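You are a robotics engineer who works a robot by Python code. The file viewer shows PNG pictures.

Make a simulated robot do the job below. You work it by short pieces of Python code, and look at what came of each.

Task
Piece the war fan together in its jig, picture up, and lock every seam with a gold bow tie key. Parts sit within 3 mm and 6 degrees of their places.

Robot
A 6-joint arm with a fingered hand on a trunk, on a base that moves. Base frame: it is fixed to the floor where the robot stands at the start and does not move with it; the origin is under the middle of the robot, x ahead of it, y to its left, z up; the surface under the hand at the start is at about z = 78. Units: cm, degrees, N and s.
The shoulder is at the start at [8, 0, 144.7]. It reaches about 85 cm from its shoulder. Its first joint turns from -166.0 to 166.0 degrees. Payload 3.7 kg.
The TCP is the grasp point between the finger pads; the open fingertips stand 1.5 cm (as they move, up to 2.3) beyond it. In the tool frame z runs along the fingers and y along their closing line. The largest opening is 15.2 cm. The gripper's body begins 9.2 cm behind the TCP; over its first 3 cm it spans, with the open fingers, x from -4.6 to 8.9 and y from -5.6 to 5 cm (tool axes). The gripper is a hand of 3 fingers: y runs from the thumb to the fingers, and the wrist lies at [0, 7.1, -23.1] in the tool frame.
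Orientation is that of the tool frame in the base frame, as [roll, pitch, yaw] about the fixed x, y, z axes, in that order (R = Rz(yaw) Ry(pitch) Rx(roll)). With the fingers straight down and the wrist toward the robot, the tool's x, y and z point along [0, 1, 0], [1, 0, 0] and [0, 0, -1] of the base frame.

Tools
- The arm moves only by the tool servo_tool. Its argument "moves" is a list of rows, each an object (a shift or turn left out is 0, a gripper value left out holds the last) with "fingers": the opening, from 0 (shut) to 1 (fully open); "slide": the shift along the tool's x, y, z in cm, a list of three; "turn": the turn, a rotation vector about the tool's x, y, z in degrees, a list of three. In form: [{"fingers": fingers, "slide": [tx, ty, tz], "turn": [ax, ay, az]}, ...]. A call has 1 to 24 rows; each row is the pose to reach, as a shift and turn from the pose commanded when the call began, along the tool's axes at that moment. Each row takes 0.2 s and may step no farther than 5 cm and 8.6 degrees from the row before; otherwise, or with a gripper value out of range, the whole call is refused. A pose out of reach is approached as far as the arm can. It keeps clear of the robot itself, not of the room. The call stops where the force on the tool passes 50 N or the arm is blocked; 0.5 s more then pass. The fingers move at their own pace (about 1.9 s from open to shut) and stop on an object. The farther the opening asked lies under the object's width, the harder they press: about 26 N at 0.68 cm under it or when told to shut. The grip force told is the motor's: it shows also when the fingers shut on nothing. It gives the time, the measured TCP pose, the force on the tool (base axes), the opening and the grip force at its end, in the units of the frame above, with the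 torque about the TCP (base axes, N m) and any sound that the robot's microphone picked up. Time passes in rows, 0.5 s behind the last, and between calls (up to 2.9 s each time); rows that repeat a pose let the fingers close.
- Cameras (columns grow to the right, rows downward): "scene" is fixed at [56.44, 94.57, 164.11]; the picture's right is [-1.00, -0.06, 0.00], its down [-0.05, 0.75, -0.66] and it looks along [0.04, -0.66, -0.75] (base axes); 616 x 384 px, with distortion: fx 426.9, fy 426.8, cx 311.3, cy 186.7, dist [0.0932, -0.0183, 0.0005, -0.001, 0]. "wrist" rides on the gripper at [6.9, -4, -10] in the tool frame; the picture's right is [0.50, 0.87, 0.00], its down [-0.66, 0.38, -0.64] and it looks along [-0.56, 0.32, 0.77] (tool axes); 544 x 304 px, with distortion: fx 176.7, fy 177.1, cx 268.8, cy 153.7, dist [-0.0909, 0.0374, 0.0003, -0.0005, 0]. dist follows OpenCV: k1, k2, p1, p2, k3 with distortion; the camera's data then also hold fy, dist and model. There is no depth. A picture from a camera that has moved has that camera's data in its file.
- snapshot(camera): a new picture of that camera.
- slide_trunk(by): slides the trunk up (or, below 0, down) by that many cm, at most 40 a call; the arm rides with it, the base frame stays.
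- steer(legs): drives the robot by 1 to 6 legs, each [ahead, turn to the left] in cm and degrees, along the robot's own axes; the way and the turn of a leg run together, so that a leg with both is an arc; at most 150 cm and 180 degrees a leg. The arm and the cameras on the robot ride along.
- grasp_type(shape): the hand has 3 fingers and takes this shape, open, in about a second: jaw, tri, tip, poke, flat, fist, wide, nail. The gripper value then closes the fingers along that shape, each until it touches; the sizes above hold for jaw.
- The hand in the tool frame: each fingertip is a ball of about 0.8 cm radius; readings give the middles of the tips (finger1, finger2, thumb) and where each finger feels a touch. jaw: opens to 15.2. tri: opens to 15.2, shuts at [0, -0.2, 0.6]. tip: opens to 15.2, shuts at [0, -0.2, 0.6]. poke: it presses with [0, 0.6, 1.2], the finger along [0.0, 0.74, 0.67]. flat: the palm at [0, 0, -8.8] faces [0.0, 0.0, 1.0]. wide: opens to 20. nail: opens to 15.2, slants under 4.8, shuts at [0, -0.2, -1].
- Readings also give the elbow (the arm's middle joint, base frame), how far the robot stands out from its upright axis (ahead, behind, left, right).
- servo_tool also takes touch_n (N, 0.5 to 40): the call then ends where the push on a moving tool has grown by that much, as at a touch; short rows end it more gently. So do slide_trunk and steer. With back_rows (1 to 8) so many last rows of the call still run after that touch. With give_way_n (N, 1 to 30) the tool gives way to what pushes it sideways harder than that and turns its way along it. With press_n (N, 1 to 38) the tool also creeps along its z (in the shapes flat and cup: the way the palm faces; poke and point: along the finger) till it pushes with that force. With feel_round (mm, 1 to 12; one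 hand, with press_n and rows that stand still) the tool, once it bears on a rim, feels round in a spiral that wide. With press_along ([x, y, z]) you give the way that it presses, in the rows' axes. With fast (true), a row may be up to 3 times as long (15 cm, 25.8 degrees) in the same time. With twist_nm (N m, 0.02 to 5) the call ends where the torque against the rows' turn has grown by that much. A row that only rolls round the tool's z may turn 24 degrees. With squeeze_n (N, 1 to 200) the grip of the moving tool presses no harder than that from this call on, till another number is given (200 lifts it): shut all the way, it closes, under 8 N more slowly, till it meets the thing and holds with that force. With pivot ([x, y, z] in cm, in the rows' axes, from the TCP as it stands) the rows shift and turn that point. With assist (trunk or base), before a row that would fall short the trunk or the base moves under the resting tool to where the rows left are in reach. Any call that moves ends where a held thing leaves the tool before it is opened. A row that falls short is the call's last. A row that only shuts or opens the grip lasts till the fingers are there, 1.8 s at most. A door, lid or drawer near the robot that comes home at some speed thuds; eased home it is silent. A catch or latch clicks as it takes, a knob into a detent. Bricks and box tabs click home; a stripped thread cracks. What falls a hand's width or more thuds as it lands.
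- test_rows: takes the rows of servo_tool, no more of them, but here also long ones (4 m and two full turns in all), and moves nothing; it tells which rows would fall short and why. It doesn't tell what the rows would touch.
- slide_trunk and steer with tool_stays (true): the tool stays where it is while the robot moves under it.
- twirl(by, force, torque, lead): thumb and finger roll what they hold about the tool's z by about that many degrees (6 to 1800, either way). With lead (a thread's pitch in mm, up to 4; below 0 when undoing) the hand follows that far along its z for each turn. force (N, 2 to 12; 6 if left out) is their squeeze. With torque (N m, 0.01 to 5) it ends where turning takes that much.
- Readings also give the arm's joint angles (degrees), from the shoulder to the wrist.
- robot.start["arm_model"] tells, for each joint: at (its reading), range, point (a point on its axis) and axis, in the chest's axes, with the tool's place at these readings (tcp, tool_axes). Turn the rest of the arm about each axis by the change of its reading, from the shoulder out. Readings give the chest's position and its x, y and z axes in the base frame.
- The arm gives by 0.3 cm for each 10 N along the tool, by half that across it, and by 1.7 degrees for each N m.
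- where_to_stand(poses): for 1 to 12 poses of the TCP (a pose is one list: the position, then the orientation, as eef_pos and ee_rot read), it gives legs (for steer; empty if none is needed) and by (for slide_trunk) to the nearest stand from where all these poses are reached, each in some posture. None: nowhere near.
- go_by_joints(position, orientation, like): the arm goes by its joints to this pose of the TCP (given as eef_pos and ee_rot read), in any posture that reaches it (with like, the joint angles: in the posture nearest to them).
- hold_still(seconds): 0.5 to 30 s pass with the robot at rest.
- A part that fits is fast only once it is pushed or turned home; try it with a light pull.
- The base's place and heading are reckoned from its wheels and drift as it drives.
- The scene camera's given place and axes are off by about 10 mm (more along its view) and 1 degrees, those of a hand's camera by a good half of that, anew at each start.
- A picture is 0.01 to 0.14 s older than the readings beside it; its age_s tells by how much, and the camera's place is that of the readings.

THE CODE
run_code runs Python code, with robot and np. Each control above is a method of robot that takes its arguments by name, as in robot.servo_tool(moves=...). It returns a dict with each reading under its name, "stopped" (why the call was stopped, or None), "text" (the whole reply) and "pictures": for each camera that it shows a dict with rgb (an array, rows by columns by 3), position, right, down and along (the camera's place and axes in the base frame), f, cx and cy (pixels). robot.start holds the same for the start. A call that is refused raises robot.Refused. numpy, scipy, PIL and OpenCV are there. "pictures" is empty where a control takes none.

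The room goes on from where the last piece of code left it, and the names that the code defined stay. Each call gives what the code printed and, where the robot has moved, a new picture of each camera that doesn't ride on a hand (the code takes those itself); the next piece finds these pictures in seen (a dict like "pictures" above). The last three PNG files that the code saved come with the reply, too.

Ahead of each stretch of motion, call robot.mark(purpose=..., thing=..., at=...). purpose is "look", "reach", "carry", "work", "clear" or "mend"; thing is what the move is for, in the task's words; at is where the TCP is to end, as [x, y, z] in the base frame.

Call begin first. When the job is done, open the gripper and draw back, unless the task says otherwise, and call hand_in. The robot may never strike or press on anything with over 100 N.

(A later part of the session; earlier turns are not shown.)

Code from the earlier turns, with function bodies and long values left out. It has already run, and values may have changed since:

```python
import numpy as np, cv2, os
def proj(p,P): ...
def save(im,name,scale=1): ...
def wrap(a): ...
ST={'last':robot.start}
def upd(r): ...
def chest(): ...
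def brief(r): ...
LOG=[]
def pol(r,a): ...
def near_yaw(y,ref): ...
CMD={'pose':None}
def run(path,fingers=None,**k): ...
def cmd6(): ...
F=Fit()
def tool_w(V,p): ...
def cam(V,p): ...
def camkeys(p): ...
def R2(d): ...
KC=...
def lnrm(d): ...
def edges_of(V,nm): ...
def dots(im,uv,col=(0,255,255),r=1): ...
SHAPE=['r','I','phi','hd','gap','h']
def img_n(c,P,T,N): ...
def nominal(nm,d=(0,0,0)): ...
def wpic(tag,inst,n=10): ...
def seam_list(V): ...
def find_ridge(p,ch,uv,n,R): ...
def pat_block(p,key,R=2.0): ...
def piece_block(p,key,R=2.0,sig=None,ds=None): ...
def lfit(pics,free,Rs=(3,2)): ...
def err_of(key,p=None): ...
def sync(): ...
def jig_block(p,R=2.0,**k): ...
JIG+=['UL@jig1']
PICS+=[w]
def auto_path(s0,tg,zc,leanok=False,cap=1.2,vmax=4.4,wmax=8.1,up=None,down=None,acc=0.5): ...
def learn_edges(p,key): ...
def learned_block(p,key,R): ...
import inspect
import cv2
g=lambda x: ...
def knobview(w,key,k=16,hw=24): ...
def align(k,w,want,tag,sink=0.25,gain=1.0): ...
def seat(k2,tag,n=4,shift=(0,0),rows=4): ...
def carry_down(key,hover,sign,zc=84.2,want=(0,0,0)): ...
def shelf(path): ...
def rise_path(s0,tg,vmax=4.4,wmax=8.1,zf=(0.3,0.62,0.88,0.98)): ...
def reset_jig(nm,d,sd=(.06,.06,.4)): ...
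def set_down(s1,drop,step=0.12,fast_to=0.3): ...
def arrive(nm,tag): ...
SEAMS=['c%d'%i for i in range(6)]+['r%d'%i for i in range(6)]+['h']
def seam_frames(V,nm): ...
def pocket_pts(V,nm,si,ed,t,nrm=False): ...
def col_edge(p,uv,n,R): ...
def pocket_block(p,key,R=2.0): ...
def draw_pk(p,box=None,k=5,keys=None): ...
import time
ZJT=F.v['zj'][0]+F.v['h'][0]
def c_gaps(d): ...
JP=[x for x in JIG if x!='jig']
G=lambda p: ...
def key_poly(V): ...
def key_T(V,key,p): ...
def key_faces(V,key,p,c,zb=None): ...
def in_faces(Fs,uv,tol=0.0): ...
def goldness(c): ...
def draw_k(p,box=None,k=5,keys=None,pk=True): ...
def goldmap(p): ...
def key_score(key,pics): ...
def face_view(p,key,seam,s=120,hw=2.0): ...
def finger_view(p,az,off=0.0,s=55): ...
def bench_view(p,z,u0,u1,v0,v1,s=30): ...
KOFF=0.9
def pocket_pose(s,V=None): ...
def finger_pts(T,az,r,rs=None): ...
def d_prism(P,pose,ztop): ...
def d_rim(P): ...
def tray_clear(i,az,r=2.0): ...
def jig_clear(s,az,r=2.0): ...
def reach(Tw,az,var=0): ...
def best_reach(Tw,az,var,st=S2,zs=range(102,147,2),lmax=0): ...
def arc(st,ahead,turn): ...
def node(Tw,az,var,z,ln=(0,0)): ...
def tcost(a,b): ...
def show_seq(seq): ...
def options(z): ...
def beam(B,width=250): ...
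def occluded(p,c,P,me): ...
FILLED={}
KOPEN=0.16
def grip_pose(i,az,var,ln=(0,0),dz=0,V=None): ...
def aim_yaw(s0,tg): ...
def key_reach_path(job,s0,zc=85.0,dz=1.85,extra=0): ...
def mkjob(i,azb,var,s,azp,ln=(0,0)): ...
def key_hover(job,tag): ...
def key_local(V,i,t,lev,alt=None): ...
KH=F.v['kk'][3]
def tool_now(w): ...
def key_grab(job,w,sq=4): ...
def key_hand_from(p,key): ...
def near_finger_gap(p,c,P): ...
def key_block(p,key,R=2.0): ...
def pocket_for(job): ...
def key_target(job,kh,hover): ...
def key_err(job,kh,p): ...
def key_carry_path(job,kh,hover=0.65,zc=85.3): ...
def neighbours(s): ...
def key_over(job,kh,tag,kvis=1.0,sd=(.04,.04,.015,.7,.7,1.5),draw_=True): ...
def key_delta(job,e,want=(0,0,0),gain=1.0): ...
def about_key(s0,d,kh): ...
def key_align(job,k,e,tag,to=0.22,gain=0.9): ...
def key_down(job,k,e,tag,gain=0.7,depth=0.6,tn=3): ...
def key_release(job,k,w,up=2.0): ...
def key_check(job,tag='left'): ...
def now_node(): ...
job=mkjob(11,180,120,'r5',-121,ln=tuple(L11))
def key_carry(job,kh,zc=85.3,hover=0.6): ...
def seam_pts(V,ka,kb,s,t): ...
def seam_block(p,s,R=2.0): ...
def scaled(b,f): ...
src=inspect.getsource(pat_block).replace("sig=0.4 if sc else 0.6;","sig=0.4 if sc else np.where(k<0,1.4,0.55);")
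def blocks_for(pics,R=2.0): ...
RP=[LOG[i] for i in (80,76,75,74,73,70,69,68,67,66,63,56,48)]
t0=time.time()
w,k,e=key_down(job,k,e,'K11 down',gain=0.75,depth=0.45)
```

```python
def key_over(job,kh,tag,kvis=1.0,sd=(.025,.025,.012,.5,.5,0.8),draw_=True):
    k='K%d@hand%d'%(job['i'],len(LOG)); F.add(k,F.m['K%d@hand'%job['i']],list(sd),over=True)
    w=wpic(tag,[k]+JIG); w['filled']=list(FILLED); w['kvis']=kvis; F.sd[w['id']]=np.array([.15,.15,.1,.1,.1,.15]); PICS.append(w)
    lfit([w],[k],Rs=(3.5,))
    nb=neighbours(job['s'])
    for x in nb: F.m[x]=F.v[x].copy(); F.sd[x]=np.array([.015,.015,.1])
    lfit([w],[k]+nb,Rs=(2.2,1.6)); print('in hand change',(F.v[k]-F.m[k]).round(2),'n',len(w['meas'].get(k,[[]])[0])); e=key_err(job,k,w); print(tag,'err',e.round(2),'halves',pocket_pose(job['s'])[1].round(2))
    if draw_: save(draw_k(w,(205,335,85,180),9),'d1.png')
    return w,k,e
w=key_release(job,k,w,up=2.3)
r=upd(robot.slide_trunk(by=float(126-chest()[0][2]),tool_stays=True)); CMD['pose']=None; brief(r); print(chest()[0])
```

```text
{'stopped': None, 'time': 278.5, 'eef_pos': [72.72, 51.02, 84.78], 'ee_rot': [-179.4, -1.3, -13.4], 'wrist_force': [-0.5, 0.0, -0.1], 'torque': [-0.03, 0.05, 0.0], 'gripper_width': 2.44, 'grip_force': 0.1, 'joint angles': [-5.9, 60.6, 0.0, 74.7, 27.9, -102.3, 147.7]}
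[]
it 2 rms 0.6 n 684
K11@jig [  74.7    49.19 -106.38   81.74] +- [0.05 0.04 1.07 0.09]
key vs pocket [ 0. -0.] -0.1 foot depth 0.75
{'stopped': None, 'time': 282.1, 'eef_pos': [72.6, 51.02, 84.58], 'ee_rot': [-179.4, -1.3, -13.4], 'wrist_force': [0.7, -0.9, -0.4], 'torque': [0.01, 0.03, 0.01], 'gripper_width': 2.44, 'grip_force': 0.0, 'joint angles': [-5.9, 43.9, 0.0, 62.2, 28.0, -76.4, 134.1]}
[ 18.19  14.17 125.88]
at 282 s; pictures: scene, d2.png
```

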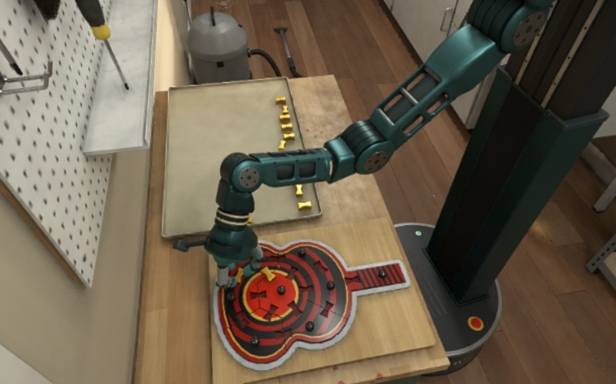

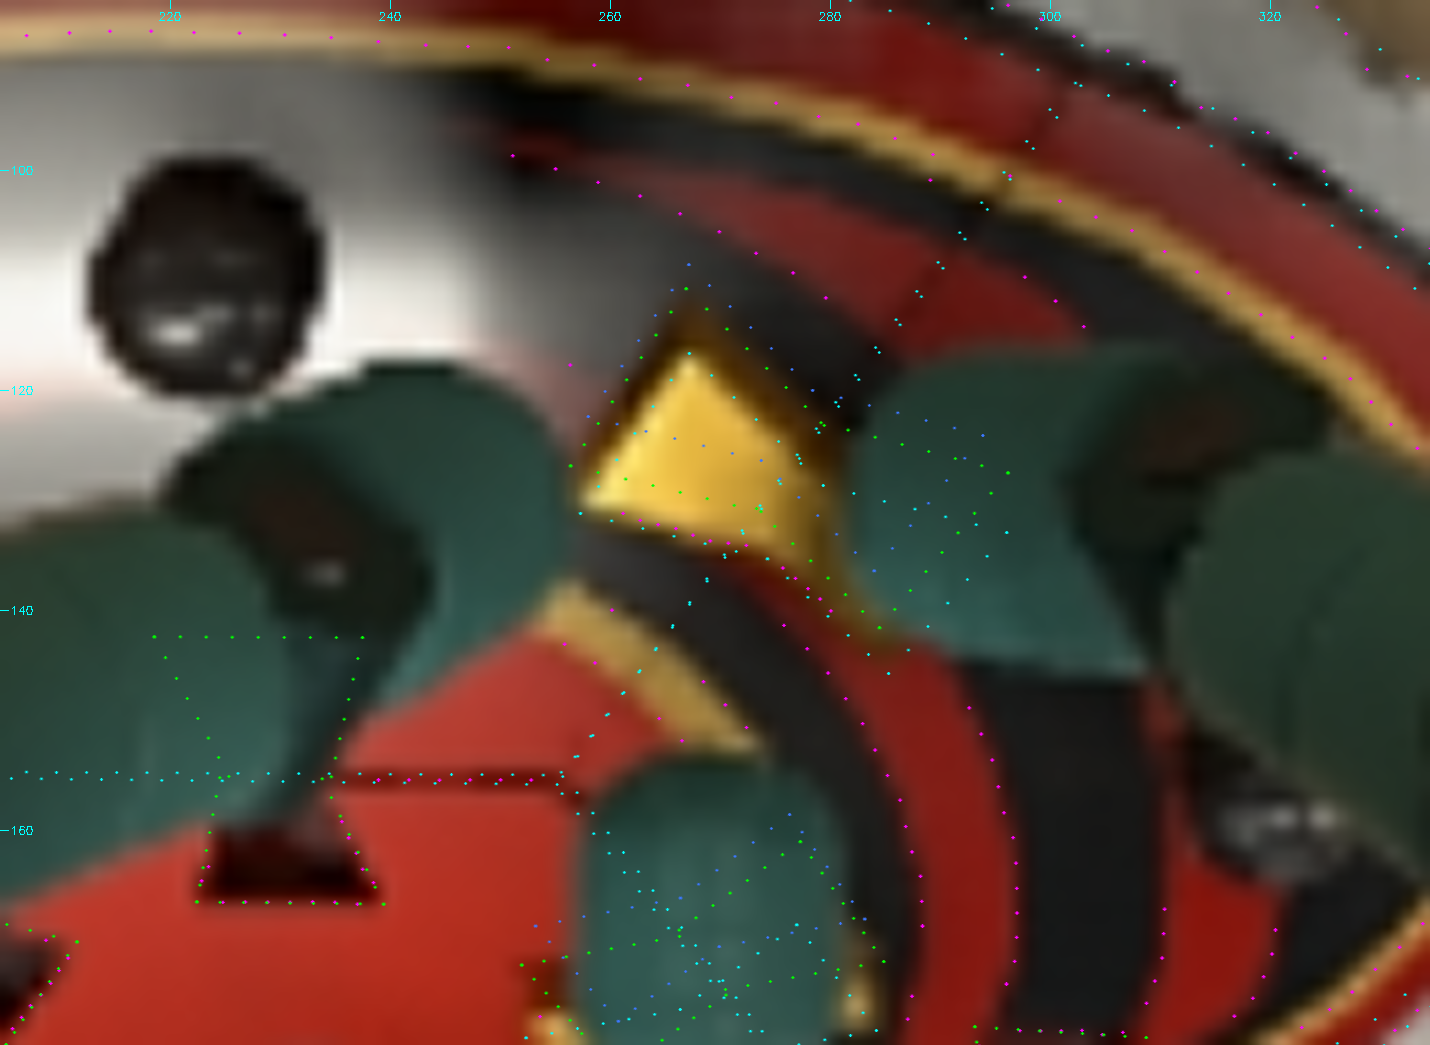

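```python
for x in JP: nm=x.split('@')[0]; F.add('ph_'+nm,np.zeros(2*len([e for e in edges_of(F.v,nm) if e[0]=='seg' and e[3]])),0.025,over=True)
def seam_frames(V,nm):
    SL=seam_list(V); out=[]; ph=V['ph_'+nm].reshape(-1,2)
    for e in edges_of(V,nm):
        if e[0]=='seg' and e[3]:
            A,B=SL[e[3]]; d=(B-A)/np.linalg.norm(B-A); n=lnrm(e[2]-e[1]); o=ph[len(out)]; out.append((e[3],(A+B)/2+d*(V['po'][SEAMS.index(e[3])]+o[0])+n*o[1],d,n))
    return out
_pocket_block=pocket_block
def pocket_block(p,key,R=2.0):
    fn,ks=_pocket_block(p,key,R); return fn,(ks+['ph_'+key.split('@')[0]] if ks else ks)
RP=[LOG[i] for i in (83,81,80,76,74,73,70,69,68)]
for x in JP: F.m[x]=F.v[x].copy(); F.sd[x]=np.array([.03,.03,.25])
PH=['ph_'+x.split('@')[0] for x in JP]
F.solve(blocks_for(RP,1.8),[p['id'] for p in RP]+JP+PH,iters=3,verbose=True)
print({s:pocket_pose(s)[1].round(2) for s in SEAMS}); print({x:F.v[x].round(2) for x in PH})
def pocket_view(p,s,sc=70,hw=2.6):
    q,_=pocket_pose(s); a=np.arange(-hw,hw,1/sc); A,Bb=np.meshgrid(a,a[int(sc*0.9):-int(sc*0.9)],indexing='ij'); P=q[:2]+np.stack([A,Bb],-1)@R2(q[2]).T
    uv=proj(cam(F.v,p),np.dstack([P,A*0+ZJT])).astype(np.float32); im=np.ascontiguousarray(255*(np.clip(cv2.remap(p['rgb'],uv[...,0],uv[...,1],cv2.INTER_CUBIC),0,255)/255)**0.55).astype(np.uint8)
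    Q=key_poly(F.v); dots(im,np.c_[(np.vstack([np.linspace(Q[j],Q[(j+1)%6],9) for j in range(6)])[:,::-1]+[hw-0.9,hw])*sc],(0,255,255),0.9); cv2.putText(im,s+' '+p['id'],(4,14),0,0.5,(0,255,0),1); return im
save(np.vstack([np.hstack([pocket_view(LOG[i],s) for i,s in [(73,'r0'),(76,'r0'),(70,'r0'),(73,'c0'),(70,'c0'),(73,'c1'),(70,'c1')]]),np.hstack([pocket_view(LOG[i],s) for i,s in [(70,'c2'),(69,'c2'),(70,'c3'),(70,'c4'),(70,'r1'),(63,'r1'),(70,'r4')]])]),'d1.png')
```

```text
it 2 rms 0.51 n 7098
{'c0': array([ 0.05, -0.09]), 'c1': array([ 0.12, -0.07]), 'c2': array([-0.08, -0.11]), 'c3': array([-0.05,  0.02]), 'c4': array([-0.04,  0.04]), 'c5': array([0.09, 0.05]), 'r0': array([ 0.07, -0.15]), 'r1': array([0.  , 0.03]), 'r2': array([ 0.01, -0.02]), 'r3': array([-0.03,  0.01]), 'r4': array([0.01, 0.  ]), 'r5': array([-0.02, -0.01]), 'h': array([-0.04, -0.08])}
{'ph_UR': array([ 0.  ,  0.01, -0.02,  0.  ,  0.01, -0.01]), 'ph_UL': array([ 0.  ,  0.01, -0.  , -0.01,  0.01,  0.01]), 'ph_B': array([-0.01,  0.01, -0.  , -0.02, -0.01, -0.01, -0.01,  0.02]), 'ph_H': array([ 0.  , -0.04]), 'ph_T': array([ 0.  ,  0.  , -0.  ,  0.01,  0.  ,  0.  ]), 'ph_LR': array([ 0.01, -0.  , -0.01,  0.01,  0.01,  0.01]), 'ph_LL': array([-0.01, -0.02, -0.  , -0.02,  0.02, -0.01]), 'ph_C': array([-0.  ,  0.01,  0.01,  0.01,  0.02, -0.01, -0.02, -0.  , -0.01, -0.  , -0.01,  0.03])}
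at 282 s; pictures: d1.png
```

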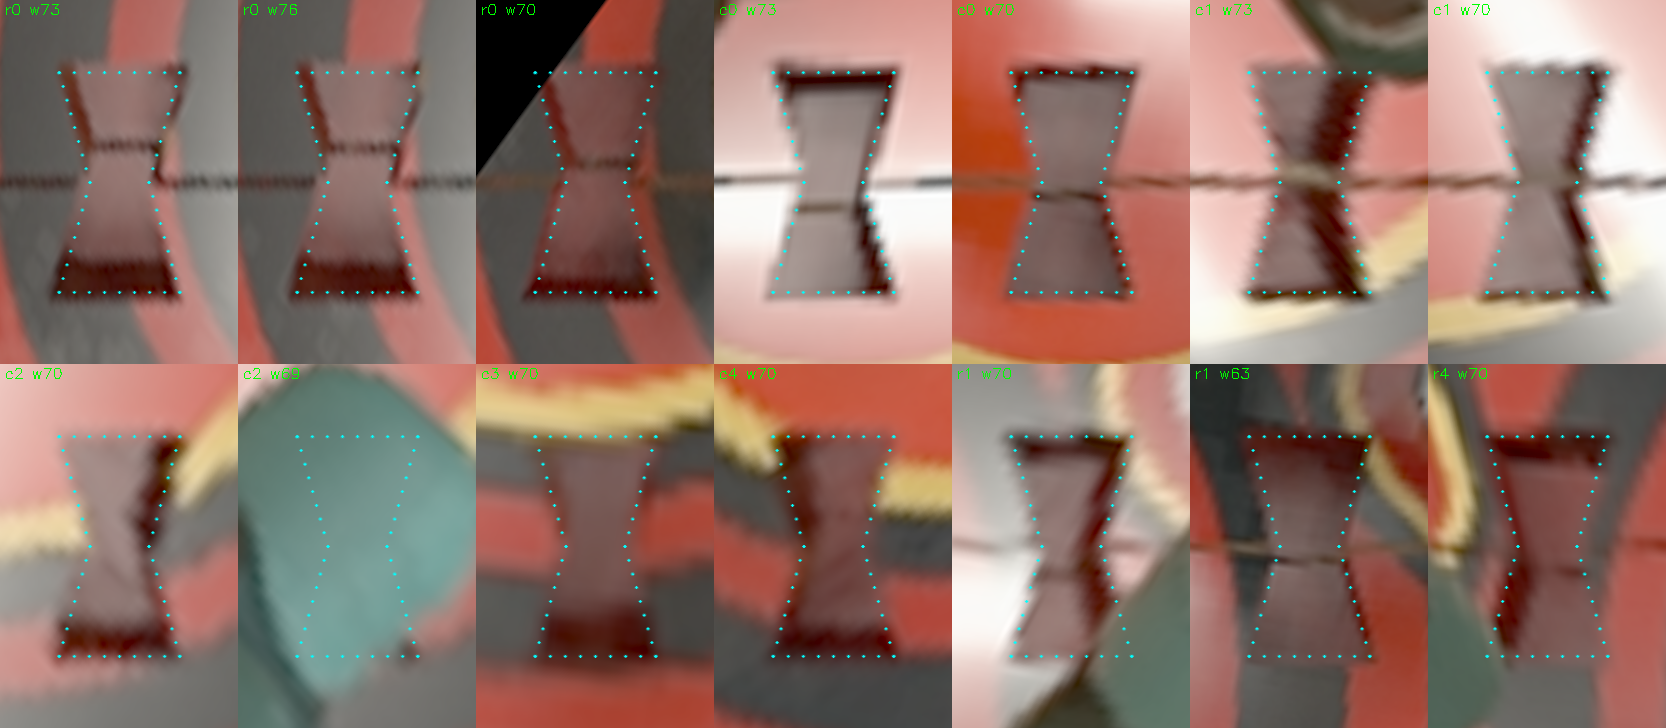

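```python
def pocket_for(job):
    q,mm=pocket_pose(job['s']); q[2]+=0.6*np.degrees(mm[1]/3.2)
    q[2]=near_yaw(q[2],job['azp']) if abs(wrap(q[2]-job['azp']))<90 else near_yaw(q[2]+180,job['azp']); return q
def do_pick(job,zc=85.0):
    sync(); s0=cmd6(); tg=aim_yaw(s0,grip_pose(job['i'],job['az'],job['var'],job['ln'],2.0))
    path,m=auto_path(s0,tg,zc,False,vmax=4.4,wmax=8.2,down=[tg+np.r_[0,0,1.0,0,0,0]]); assert m>0.4,m
    assert path[np.array([np.linalg.norm(p[:2]-nominal('C')[:2])<20 for p in path])][:,2].min(initial=99)>84.25
    robot.mark(purpose='reach',thing='gold bow tie key',at=[float(tg[0]),float(tg[1]),80.5])
    r=run(path,fingers=KOPEN); assert r['stopped'] is None
    w=key_hover(job,'K%d hover'%job['i']); w,kh=key_grab(job,w); assert w is not None
    h=F.v[kh]; st=ST['last']; exp=pol(KOFF,-30+job['var'])
    assert 0.8<st['gripper_width']<1.6 and 0.08<h[2]<0.48 and np.linalg.norm(h[:2]-exp)<0.35 and all(t is not None for t in st['touch']),'grip doubtful'
    return w,kh
def do_over(job,kh):
    w,k,e=key_carry(job,kh,hover=0.75)
    w,k,e=key_align(job,k,e,'K%d low'%job['i'],to=0.25,gain=0.85); return w,k,e
job=mkjob(10,168,120,'c2',-63)
w,kh=do_pick(job); w,k,e=do_over(job,kh)
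```

```text
shape [0. 0. 0. 0. 0. 0. 0. 0. 0.] worst margin 3.81
n 18 reach margin 3.8 j6 min -80.1 j7 134..126 (max abs 134) elbow z 103.3 j2max 46 j4 55..65
{'stopped': None, 'time': 286.1, 'eef_pos': [73.76, -14.1, 82.49], 'ee_rot': [-180.0, 0.1, -76.4], 'wrist_force': [-0.1, 0.2, 0.2], 'torque': [0.03, 0.01, 0.01], 'gripper_width': 2.44, 'grip_force': 0.0, 'joint angles': [63.3, 45.3, 0.0, 54.8, 31.7, -75.5, 126.4]}
it 2 rms 0.58 n 154
K10@tray [ 73.78 -15.33  15.62] +- [0.03 0.04 0.55]
w84 [ 0.04  0.01 -0.01 -0.05  0.    0.08] +- [0.04 0.05 0.04 0.08 0.1  0.1 ]
shift [ 0.01 -0.03 -1.97  3.13  0.    0.  ]
n 6 reach margin 2.8 j6 min -76.1 j7 124..120 (max abs 124) elbow z 104.6 j2max 46 j4 49..53
{'stopped': None, 'time': 287.6, 'eef_pos': [73.81, -14.09, 80.45], 'ee_rot': [179.9, 0.1, -72.9], 'wrist_force': [0.1, 0.4, -0.1], 'torque': [0.0, 0.01, 0.03], 'gripper_width': 2.44, 'grip_force': 0.0, 'joint angles': [63.5, 46.7, 0.0, 47.6, 33.9, -72.6, 120.0]}
{'stopped': None, 'time': 288.9, 'eef_pos': [73.81, -14.09, 80.48], 'ee_rot': [179.9, 0.0, -72.9], 'wrist_force': [0.3, 0.0, 0.0], 'torque': [-0.03, 0.05, -0.02], 'gripper_width': 0.91, 'grip_force': 3.8, 'joint angles': [63.5, 46.7, 0.0, 47.7, 33.9, -72.6, 120.0]}
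[[1.21, 0.67, 0.7], [-1.24, 0.69, 0.66], [0.07, -1.23, 0.54]] [[0.63, 0.56, 0.66], [-0.63, 0.57, 0.69], [0.04, -0.71, 0.6]]
it 2 rms 0.52 n 129
K10@tray2 [ 73.89 -15.37  15.71] +- [0.02 0.02 0.52]
w85 [-0.02 -0.04  0.03  0.01  0.02  0.03] +- [0.03 0.03 0.03 0.06 0.09 0.06]
in hand [ 0.02  0.92  0.28  0.14  0.07 89.77]
shape [0. 0. 0. 0. 0. 0. 0. 0. 0.] worst margin 3.65
n 21 reach margin 3.7 j6 min -104.0 j7 123..100 (max abs 124) elbow z 102.7 j2max 46 j4 54..66
{'stopped': None, 'time': 294.0, 'eef_pos': [59.25, 56.95, 83.54], 'ee_rot': [-179.9, 0.0, 41.7], 'wrist_force': [0.3, 0.1, 0.2], 'torque': [-0.04, 0.04, 0.01], 'gripper_width': 0.98, 'grip_force': 4.2, 'joint angles': [-16.9, 42.0, 0.0, 63.9, 41.1, -102.2, 100.1]}
it 3 rms 0.71 n 724
it 2 rms 0.62 n 745
in hand change [0.02 0.   0.   0.13 0.18 0.25] n 37
K10 over err [0.08 0.13 0.37 0.69] halves [-0.1  -0.13]
{'stopped': None, 'time': 295.1, 'eef_pos': [59.24, 56.96, 83.15], 'ee_rot': [-179.9, 0.0, 41.7], 'wrist_force': [-0.4, 0.2, 0.3], 'torque': [0.01, 0.04, 0.02], 'gripper_width': 0.98, 'grip_force': 4.4, 'joint angles': [-17.0, 41.7, 0.0, 63.5, 41.0, -101.7, 99.8]}
it 3 rms 0.69 n 702
it 1 rms 0.62 n 724
in hand change [0.03 0.   0.   0.1  0.26 0.04] n 34
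K10 low err [-0.01  0.05  0.33  0.28] halves [-0.11 -0.14]
at 295 s; pictures: scene, d2.png, d1.png
```

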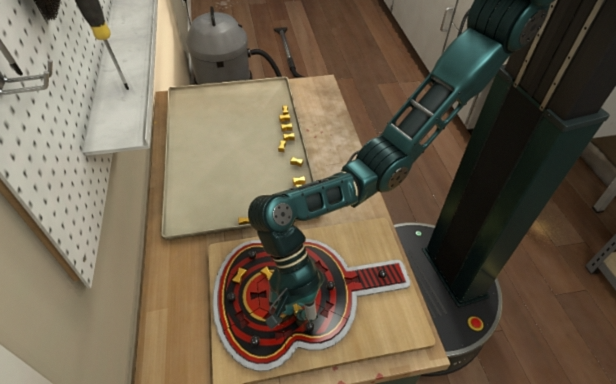

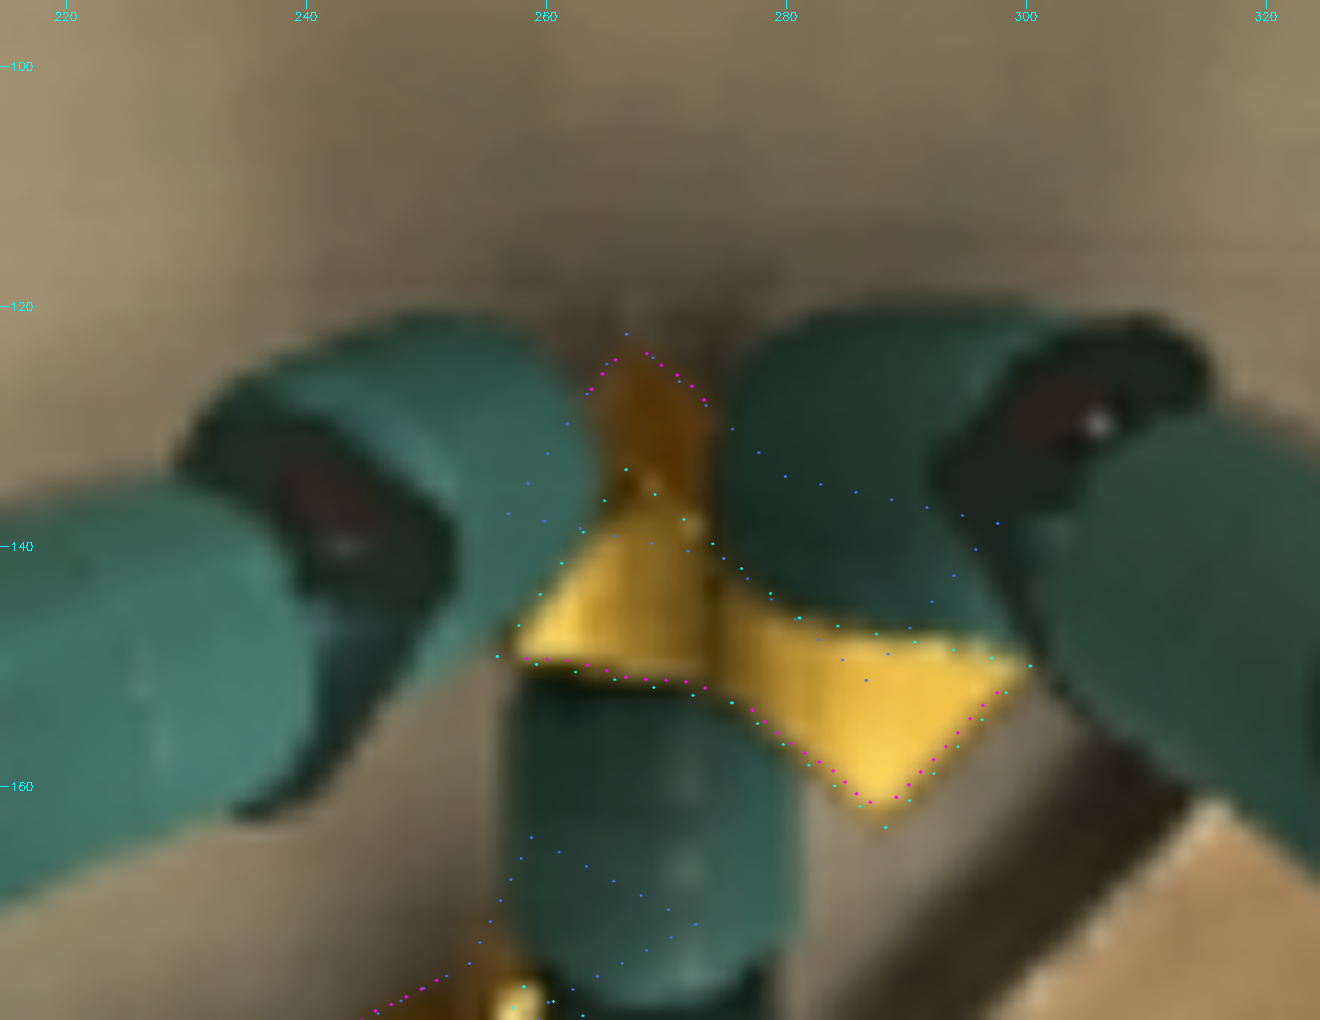

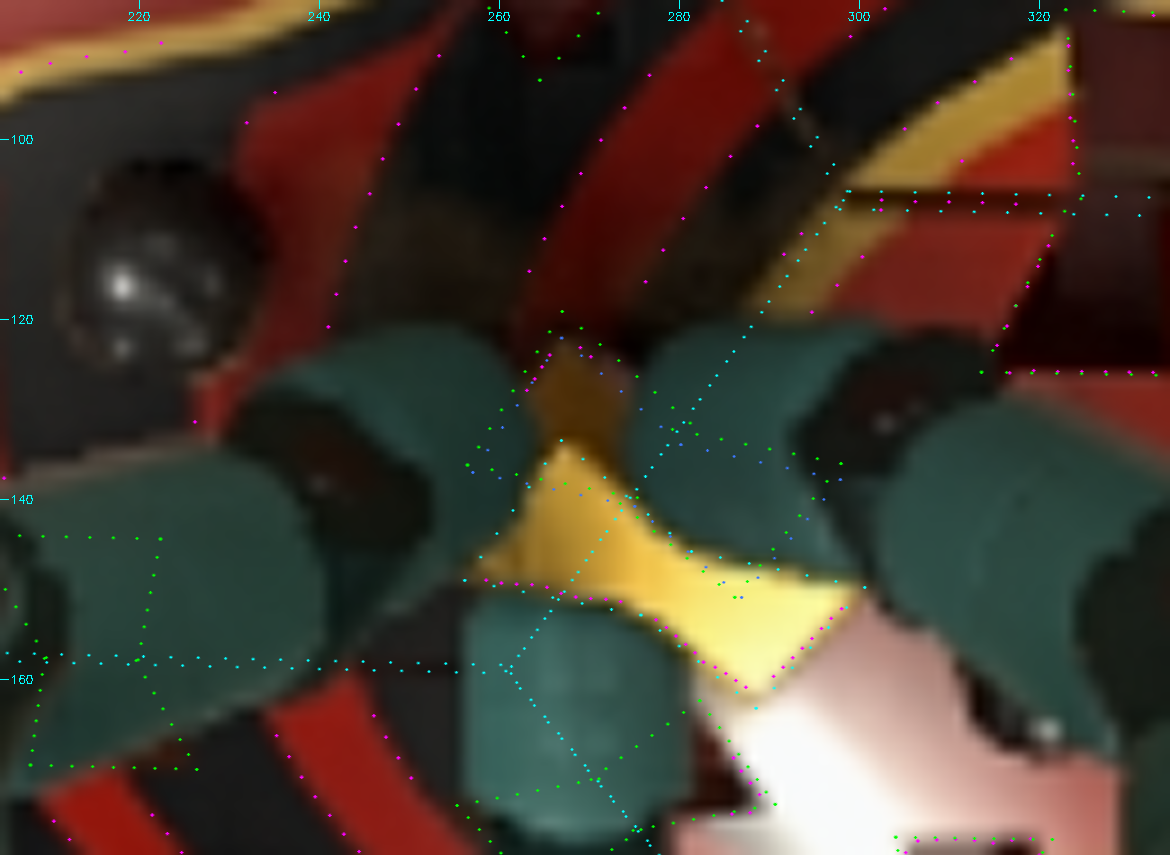

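```python
w,k,e=key_down(job,k,e,'K10 down',gain=0.85,depth=0.45,tn=4)
print('tips over the fan %.2f'%(tool_w(F.v,w)[0][2]-1.58-ZJT))
```

```text
{'stopped': None, 'time': 296.8, 'eef_pos': [59.21, 56.93, 82.54], 'ee_rot': [180.0, 0.0, 41.3], 'wrist_force': [-0.2, -0.4, 0.5], 'torque': [-0.03, -0.04, -0.01], 'gripper_width': 1.0, 'grip_force': 3.9, 'joint angles': [-17.0, 41.2, 0.0, 63.1, 40.9, -100.7, 99.6]}
[[0.56, 0.5, 0.62], [-0.5, 0.59, 0.61], [0.02, -0.72, 0.59]]
it 3 rms 0.69 n 703
it 1 rms 0.63 n 718
in hand change [ 0.    0.02 -0.   -0.08  0.03  0.23] n 29
K10 down err [ 0.02 -0.07 -0.19 -0.32] halves [-0.11 -0.12]
tips over the fan 0.03
at 297 s; pictures: scene, d1.png
```

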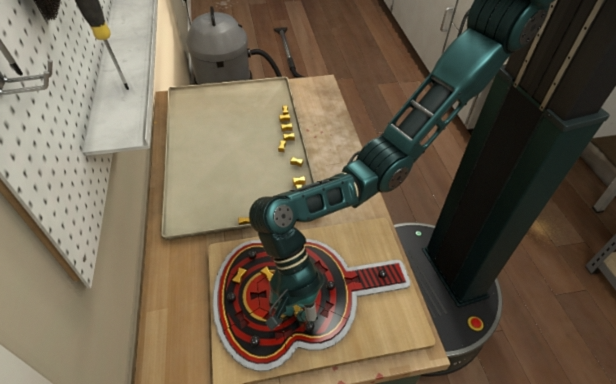

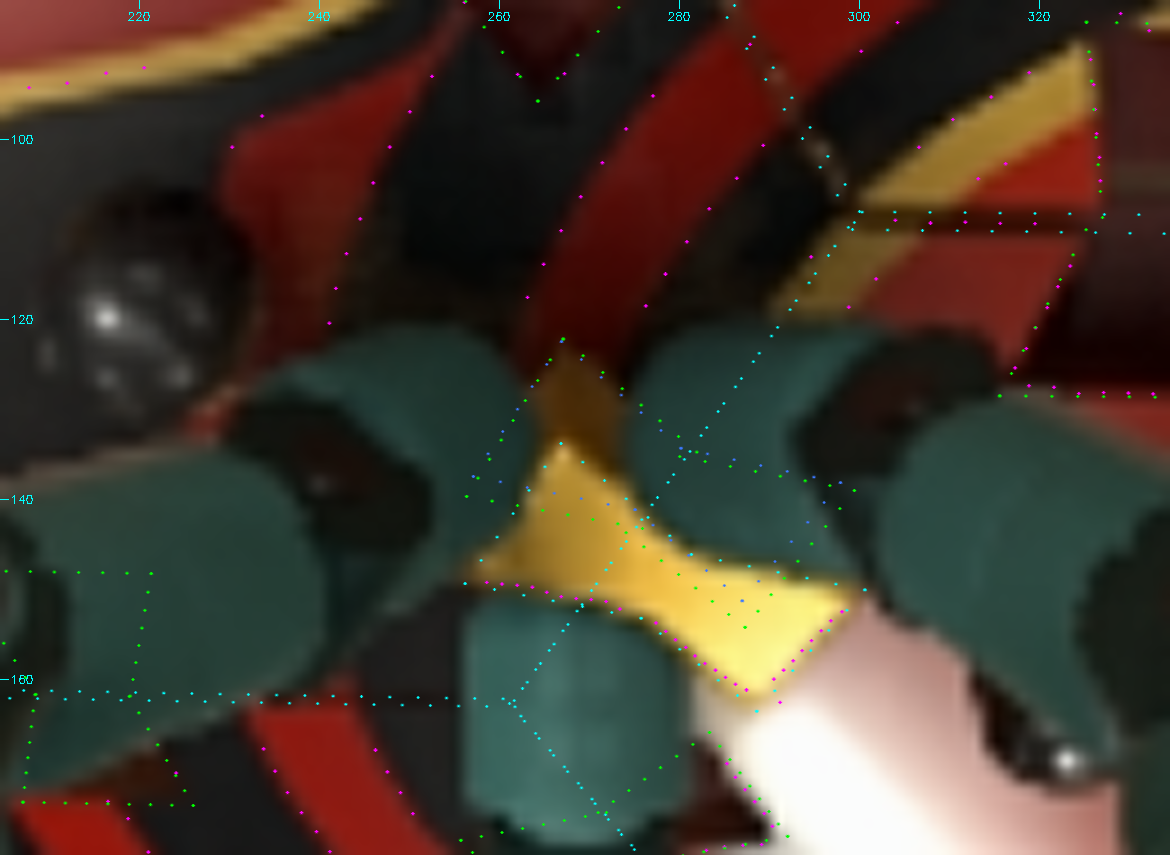

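```python
def key_check(job,tag='left'):
    q=pocket_for(job); kj='K%d@jig'%job['i']; F.add(kj,np.r_[q,ZJT-0.8+KH],[.04,.04,1.5,.3],over=True)
    if kj not in JIG: JIG.append(kj)
    FILLED[job['s']]=kj; w=wpic('K%d '%job['i']+tag,JIG); w['filled']=list(FILLED); F.sd[w['id']]=np.array([.15,.15,.1,.1,.1,.15]); PICS.append(w)
    lfit([w],[kj],Rs=(3.5,2.5,1.6)); v=F.v[kj]; job['depth']=ZJT-(v[3]-KH); print('key vs pocket',((v[:2]-q[:2])@R2(q[2])).round(2),round(v[2]-q[2],1),'foot depth %.2f +- %.2f'%(job['depth'],F.err[kj][3]))
    save(draw_k(w,(205,335,85,180),8),'d3.png'); return w
w=key_release(job,k,w,up=2.3); assert job['depth']>0.55
job=mkjob(6,179,120,'c1',-125)
w,kh=do_pick(job); w,k,e=do_over(job,kh)
```

```text
{'stopped': None, 'time': 299.1, 'eef_pos': [59.23, 56.76, 84.75], 'ee_rot': [180.0, -0.1, 41.3], 'wrist_force': [-1.1, -0.6, -0.2], 'torque': [-0.03, 0.02, 0.04], 'gripper_width': 2.36, 'grip_force': 0.0, 'joint angles': [-17.0, 41.8, 0.0, 67.0, 41.5, -104.0, 102.4]}
[]
it 2 rms 0.61 n 791
key vs pocket [0.01 0.01] 1.0 foot depth 0.72 +- 0.07
shape [0. 0. 0. 0. 0. 0. 0. 0. 0.] worst margin 3.73
n 16 reach margin 6.7 j6 min -103.8 j7 104..147 (max abs 147) elbow z 95.4 j2max 41 j4 68..100
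{'stopped': None, 'time': 302.8, 'eef_pos': [68.88, 2.95, 82.55], 'ee_rot': [-180.0, -0.1, -74.6], 'wrist_force': [0.4, -0.1, -0.9], 'torque': [0.0, 0.0, -0.02], 'gripper_width': 2.36, 'grip_force': 0.0, 'joint angles': [48.7, 21.5, 0.0, 98.7, 24.1, -87.4, 146.6]}
it 3 rms 0.67 n 275
K6@tray [69.29  1.69 15.88] +- [0.03 0.02 0.54]
w90 [ 0.05  0.02 -0.1   0.1   0.04 -0.01] +- [0.03 0.03 0.02 0.05 0.08 0.06]
shift [-0.03 -0.17 -1.93  1.66  0.    0.  ]
n 6 reach margin 14.7 j6 min -87.7 j7 145..143 (max abs 145) elbow z 95.1 j2max 21 j4 96..98
{'stopped': None, 'time': 304.3, 'eef_pos': [68.85, 2.72, 80.4], 'ee_rot': [179.9, 0.1, -73.2], 'wrist_force': [0.0, -0.1, -0.1], 'torque': [-0.01, 0.0, 0.02], 'gripper_width': 2.36, 'grip_force': 0.1, 'joint angles': [49.2, 20.7, 0.0, 95.6, 25.3, -84.6, 143.5]}
{'stopped': None, 'time': 305.5, 'eef_pos': [68.86, 2.72, 80.4], 'ee_rot': [179.9, 0.1, -73.2], 'wrist_force': [0.1, -0.1, -0.4], 'torque': [0.02, -0.01, 0.01], 'gripper_width': 0.93, 'grip_force': 3.9, 'joint angles': [49.2, 20.7, 0.0, 95.6, 25.3, -84.6, 143.5]}
[[1.2, 0.65, 0.72], [-1.11, 0.68, 0.57], [-0.04, -1.34, 0.56]] [[0.58, 0.51, 0.73], [-0.62, 0.51, 0.61], [0.06, -0.72, 0.59]]
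it 2 rms 0.65 n 299
K6@tray2 [69.23  1.6  14.81] +- [0.01 0.01 0.52]
w91 [-0.02  0.01  0.03  0.12  0.08 -0.07] +- [0.   0.   0.01 0.03 0.07 0.02]
in hand [ 0.03  0.94  0.31  0.09  0.26 89.27]
shape [0. 0. 0. 0. 0. 0. 0. 0. 0.] worst margin 4.25
n 17 reach margin 6.6 j6 min -90.6 j7 145..152 (max abs 153) elbow z 95.5 j2max 40 j4 68..100
{'stopped': None, 'time': 309.8, 'eef_pos': [65.06, 58.52, 83.6], 'ee_rot': [179.7, 0.4, -19.4], 'wrist_force': [-0.1, 0.1, -0.9], 'torque': [-0.03, 0.01, 0.04], 'gripper_width': 1.01, 'grip_force': 4.4, 'joint angles': [-18.0, 40.4, 0.0, 67.1, 18.7, -72.4, 152.1]}
it 3 rms 0.68 n 812
it 1 rms 0.61 n 839
in hand change [-0.01  0.02 -0.01 -0.19 -0.17  0.32] n 34
K6 over err [ 0.    0.07 -0.02  0.79] halves [ 0.12 -0.1 ]
{'stopped': None, 'time': 310.7, 'eef_pos': [65.02, 58.5, 83.08], 'ee_rot': [179.8, 0.4, -19.5], 'wrist_force': [0.0, -0.3, 0.7], 'torque': [0.0, 0.01, 0.02], 'gripper_width': 0.95, 'grip_force': 4.4, 'joint angles': [-18.0, 40.2, 0.0, 66.3, 18.8, -71.3, 151.8]}
it 3 rms 0.68 n 807
it 1 rms 0.63 n 820
in hand change [-0.    0.03 -0.01 -0.2  -0.04  0.31] n 37
K6 low err [-0.03  0.04 -0.26  0.24] halves [ 0.11 -0.08]
at 311 s; pictures: scene, d3.png, d2.png, d1.png
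```

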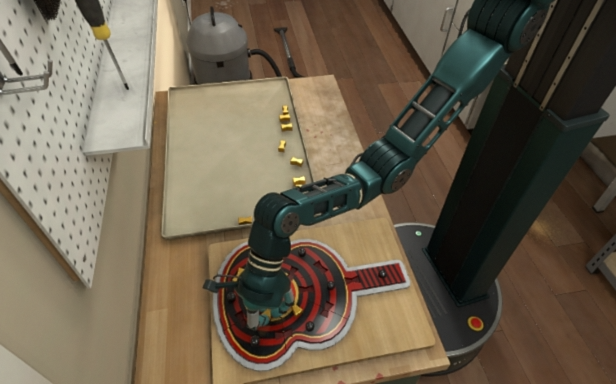

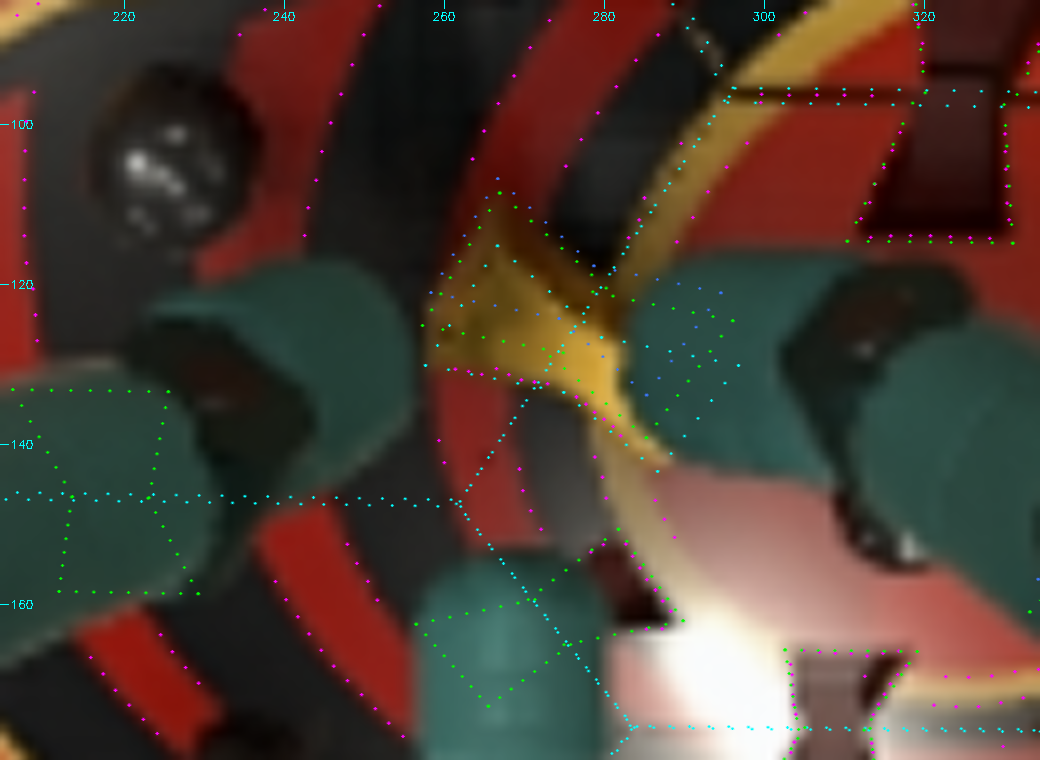

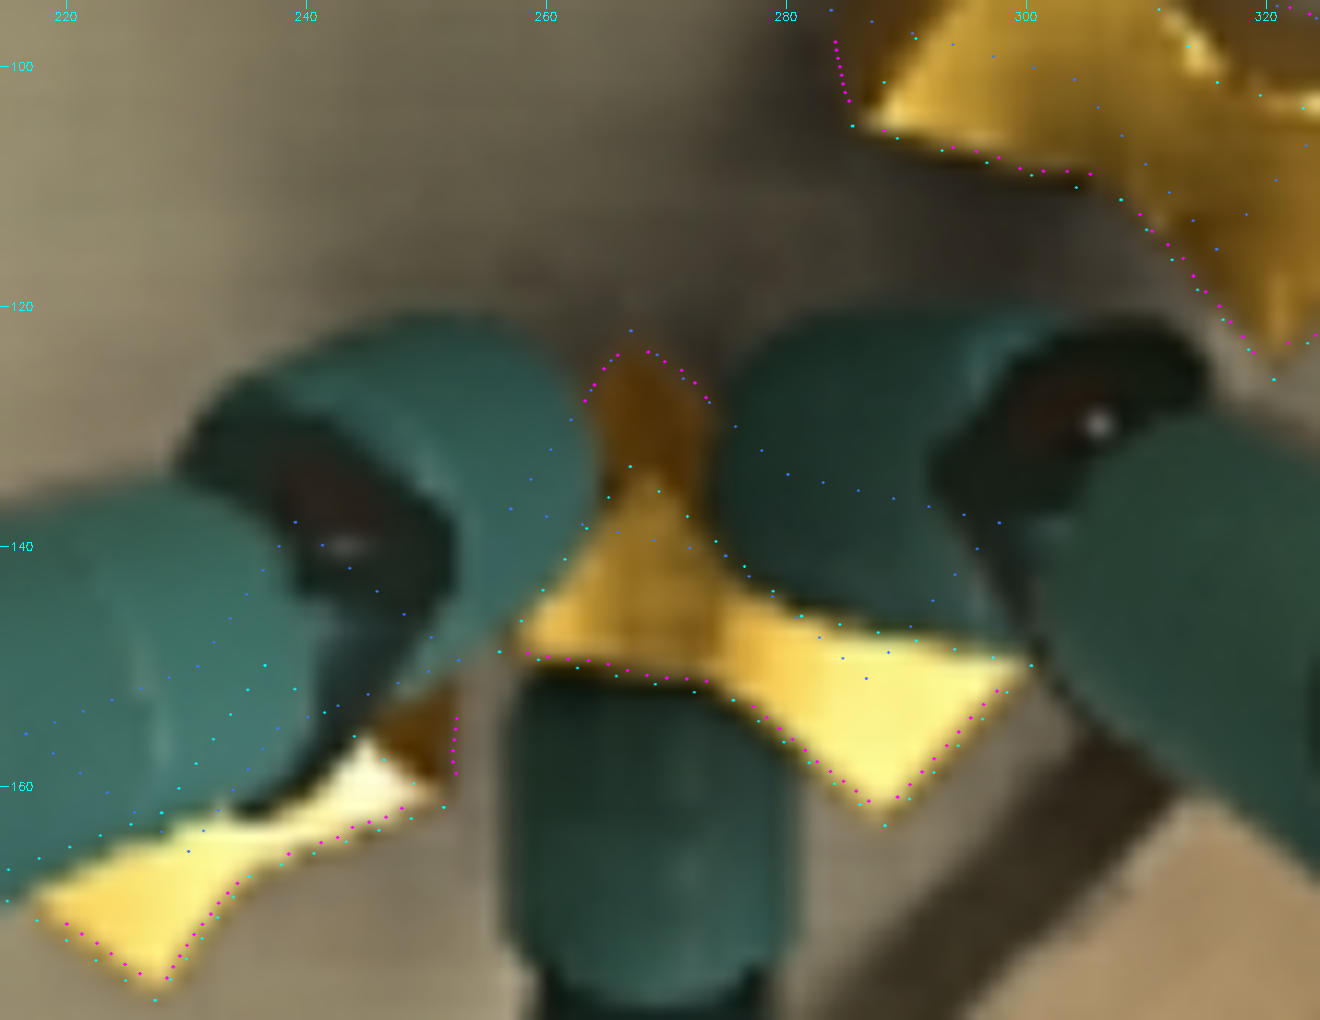

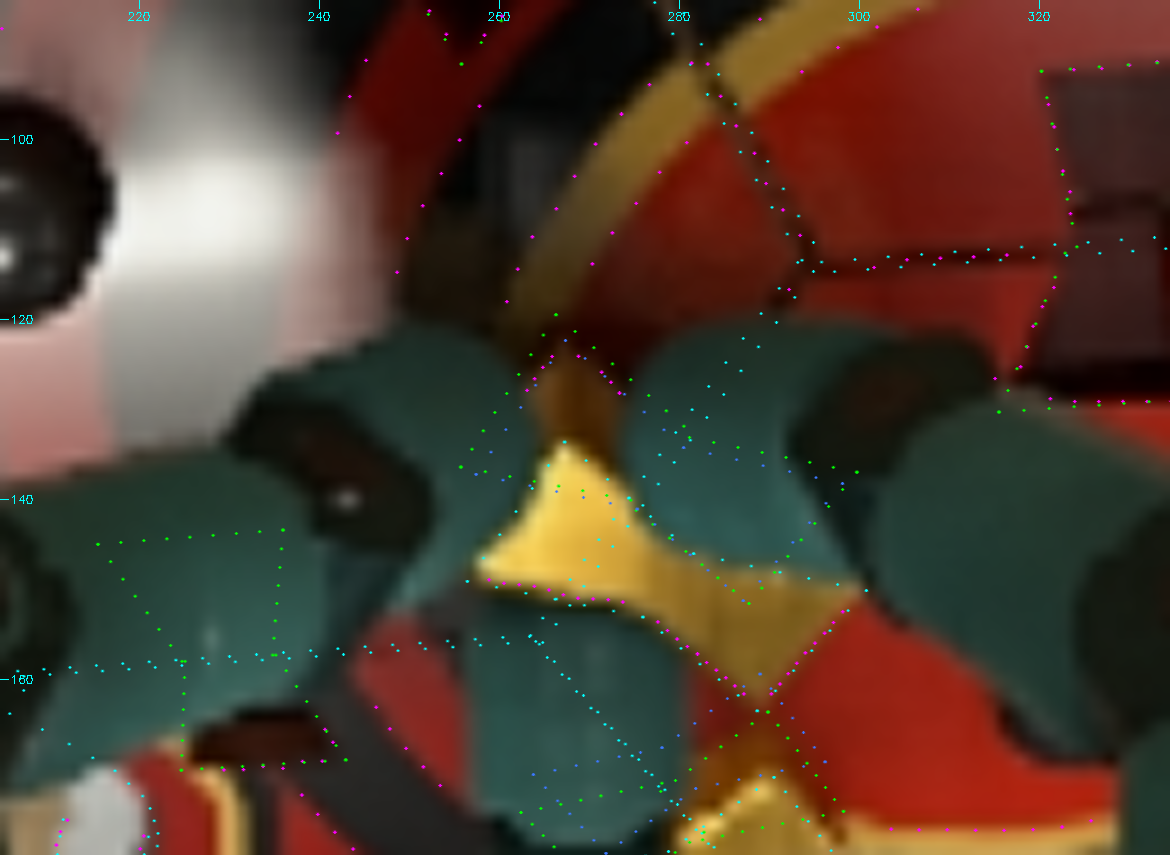

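```python
def do_insert(job,k,e,up=2.3):
    w,k,e=key_down(job,k,e,'K%d down'%job['i'],gain=0.7,depth=0.45,tn=4); tips=tool_w(F.v,w)[0][2]-1.58-ZJT; print('tips over the fan %.2f'%tips)
    same=np.abs(F.v[k]-F.m[k])[:2].max()<0.06
    if e[3]<-0.18 and same: w=key_release(job,k,w,up=up); return w,k,e,job['depth']>0.55
    return w,k,e,False
w,k,e,ok=do_insert(job,k,e); print(ok)
```

```text
{'stopped': None, 'time': 312.3, 'eef_pos': [65.03, 58.52, 82.41], 'ee_rot': [179.8, 0.5, -18.9], 'wrist_force': [-0.4, 0.6, 0.1], 'torque': [0.0, 0.01, 0.0], 'gripper_width': 0.95, 'grip_force': 3.9, 'joint angles': [-18.0, 40.0, 0.0, 65.3, 19.2, -70.3, 150.9]}
[[0.66, 0.46, 0.81], [-0.6, 0.45, 0.67], [0.02, -0.75, 0.7]]
it 3 rms 0.66 n 764
it 1 rms 0.62 n 798
in hand change [ 0.    0.05 -0.01 -0.3  -0.04  0.3 ] n 29
K6 down err [ 0.01 -0.03  0.25 -0.43] halves [ 0.1  -0.09]
tips over the fan -0.06
{'stopped': None, 'time': 314.6, 'eef_pos': [64.89, 58.45, 84.68], 'ee_rot': [179.8, 0.5, -18.9], 'wrist_force': [0.5, 0.1, -0.1], 'torque': [-0.01, 0.01, 0.01], 'gripper_width': 2.39, 'grip_force': 0.0, 'joint angles': [-17.9, 40.7, 0.0, 69.0, 18.8, -74.4, 152.3]}
[]
it 1 rms 0.6 n 858
key vs pocket [-0.03 -0.02] -1.3 foot depth 0.69 +- 0.07
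True
at 315 s; pictures: scene, d1.png, d3.png
```

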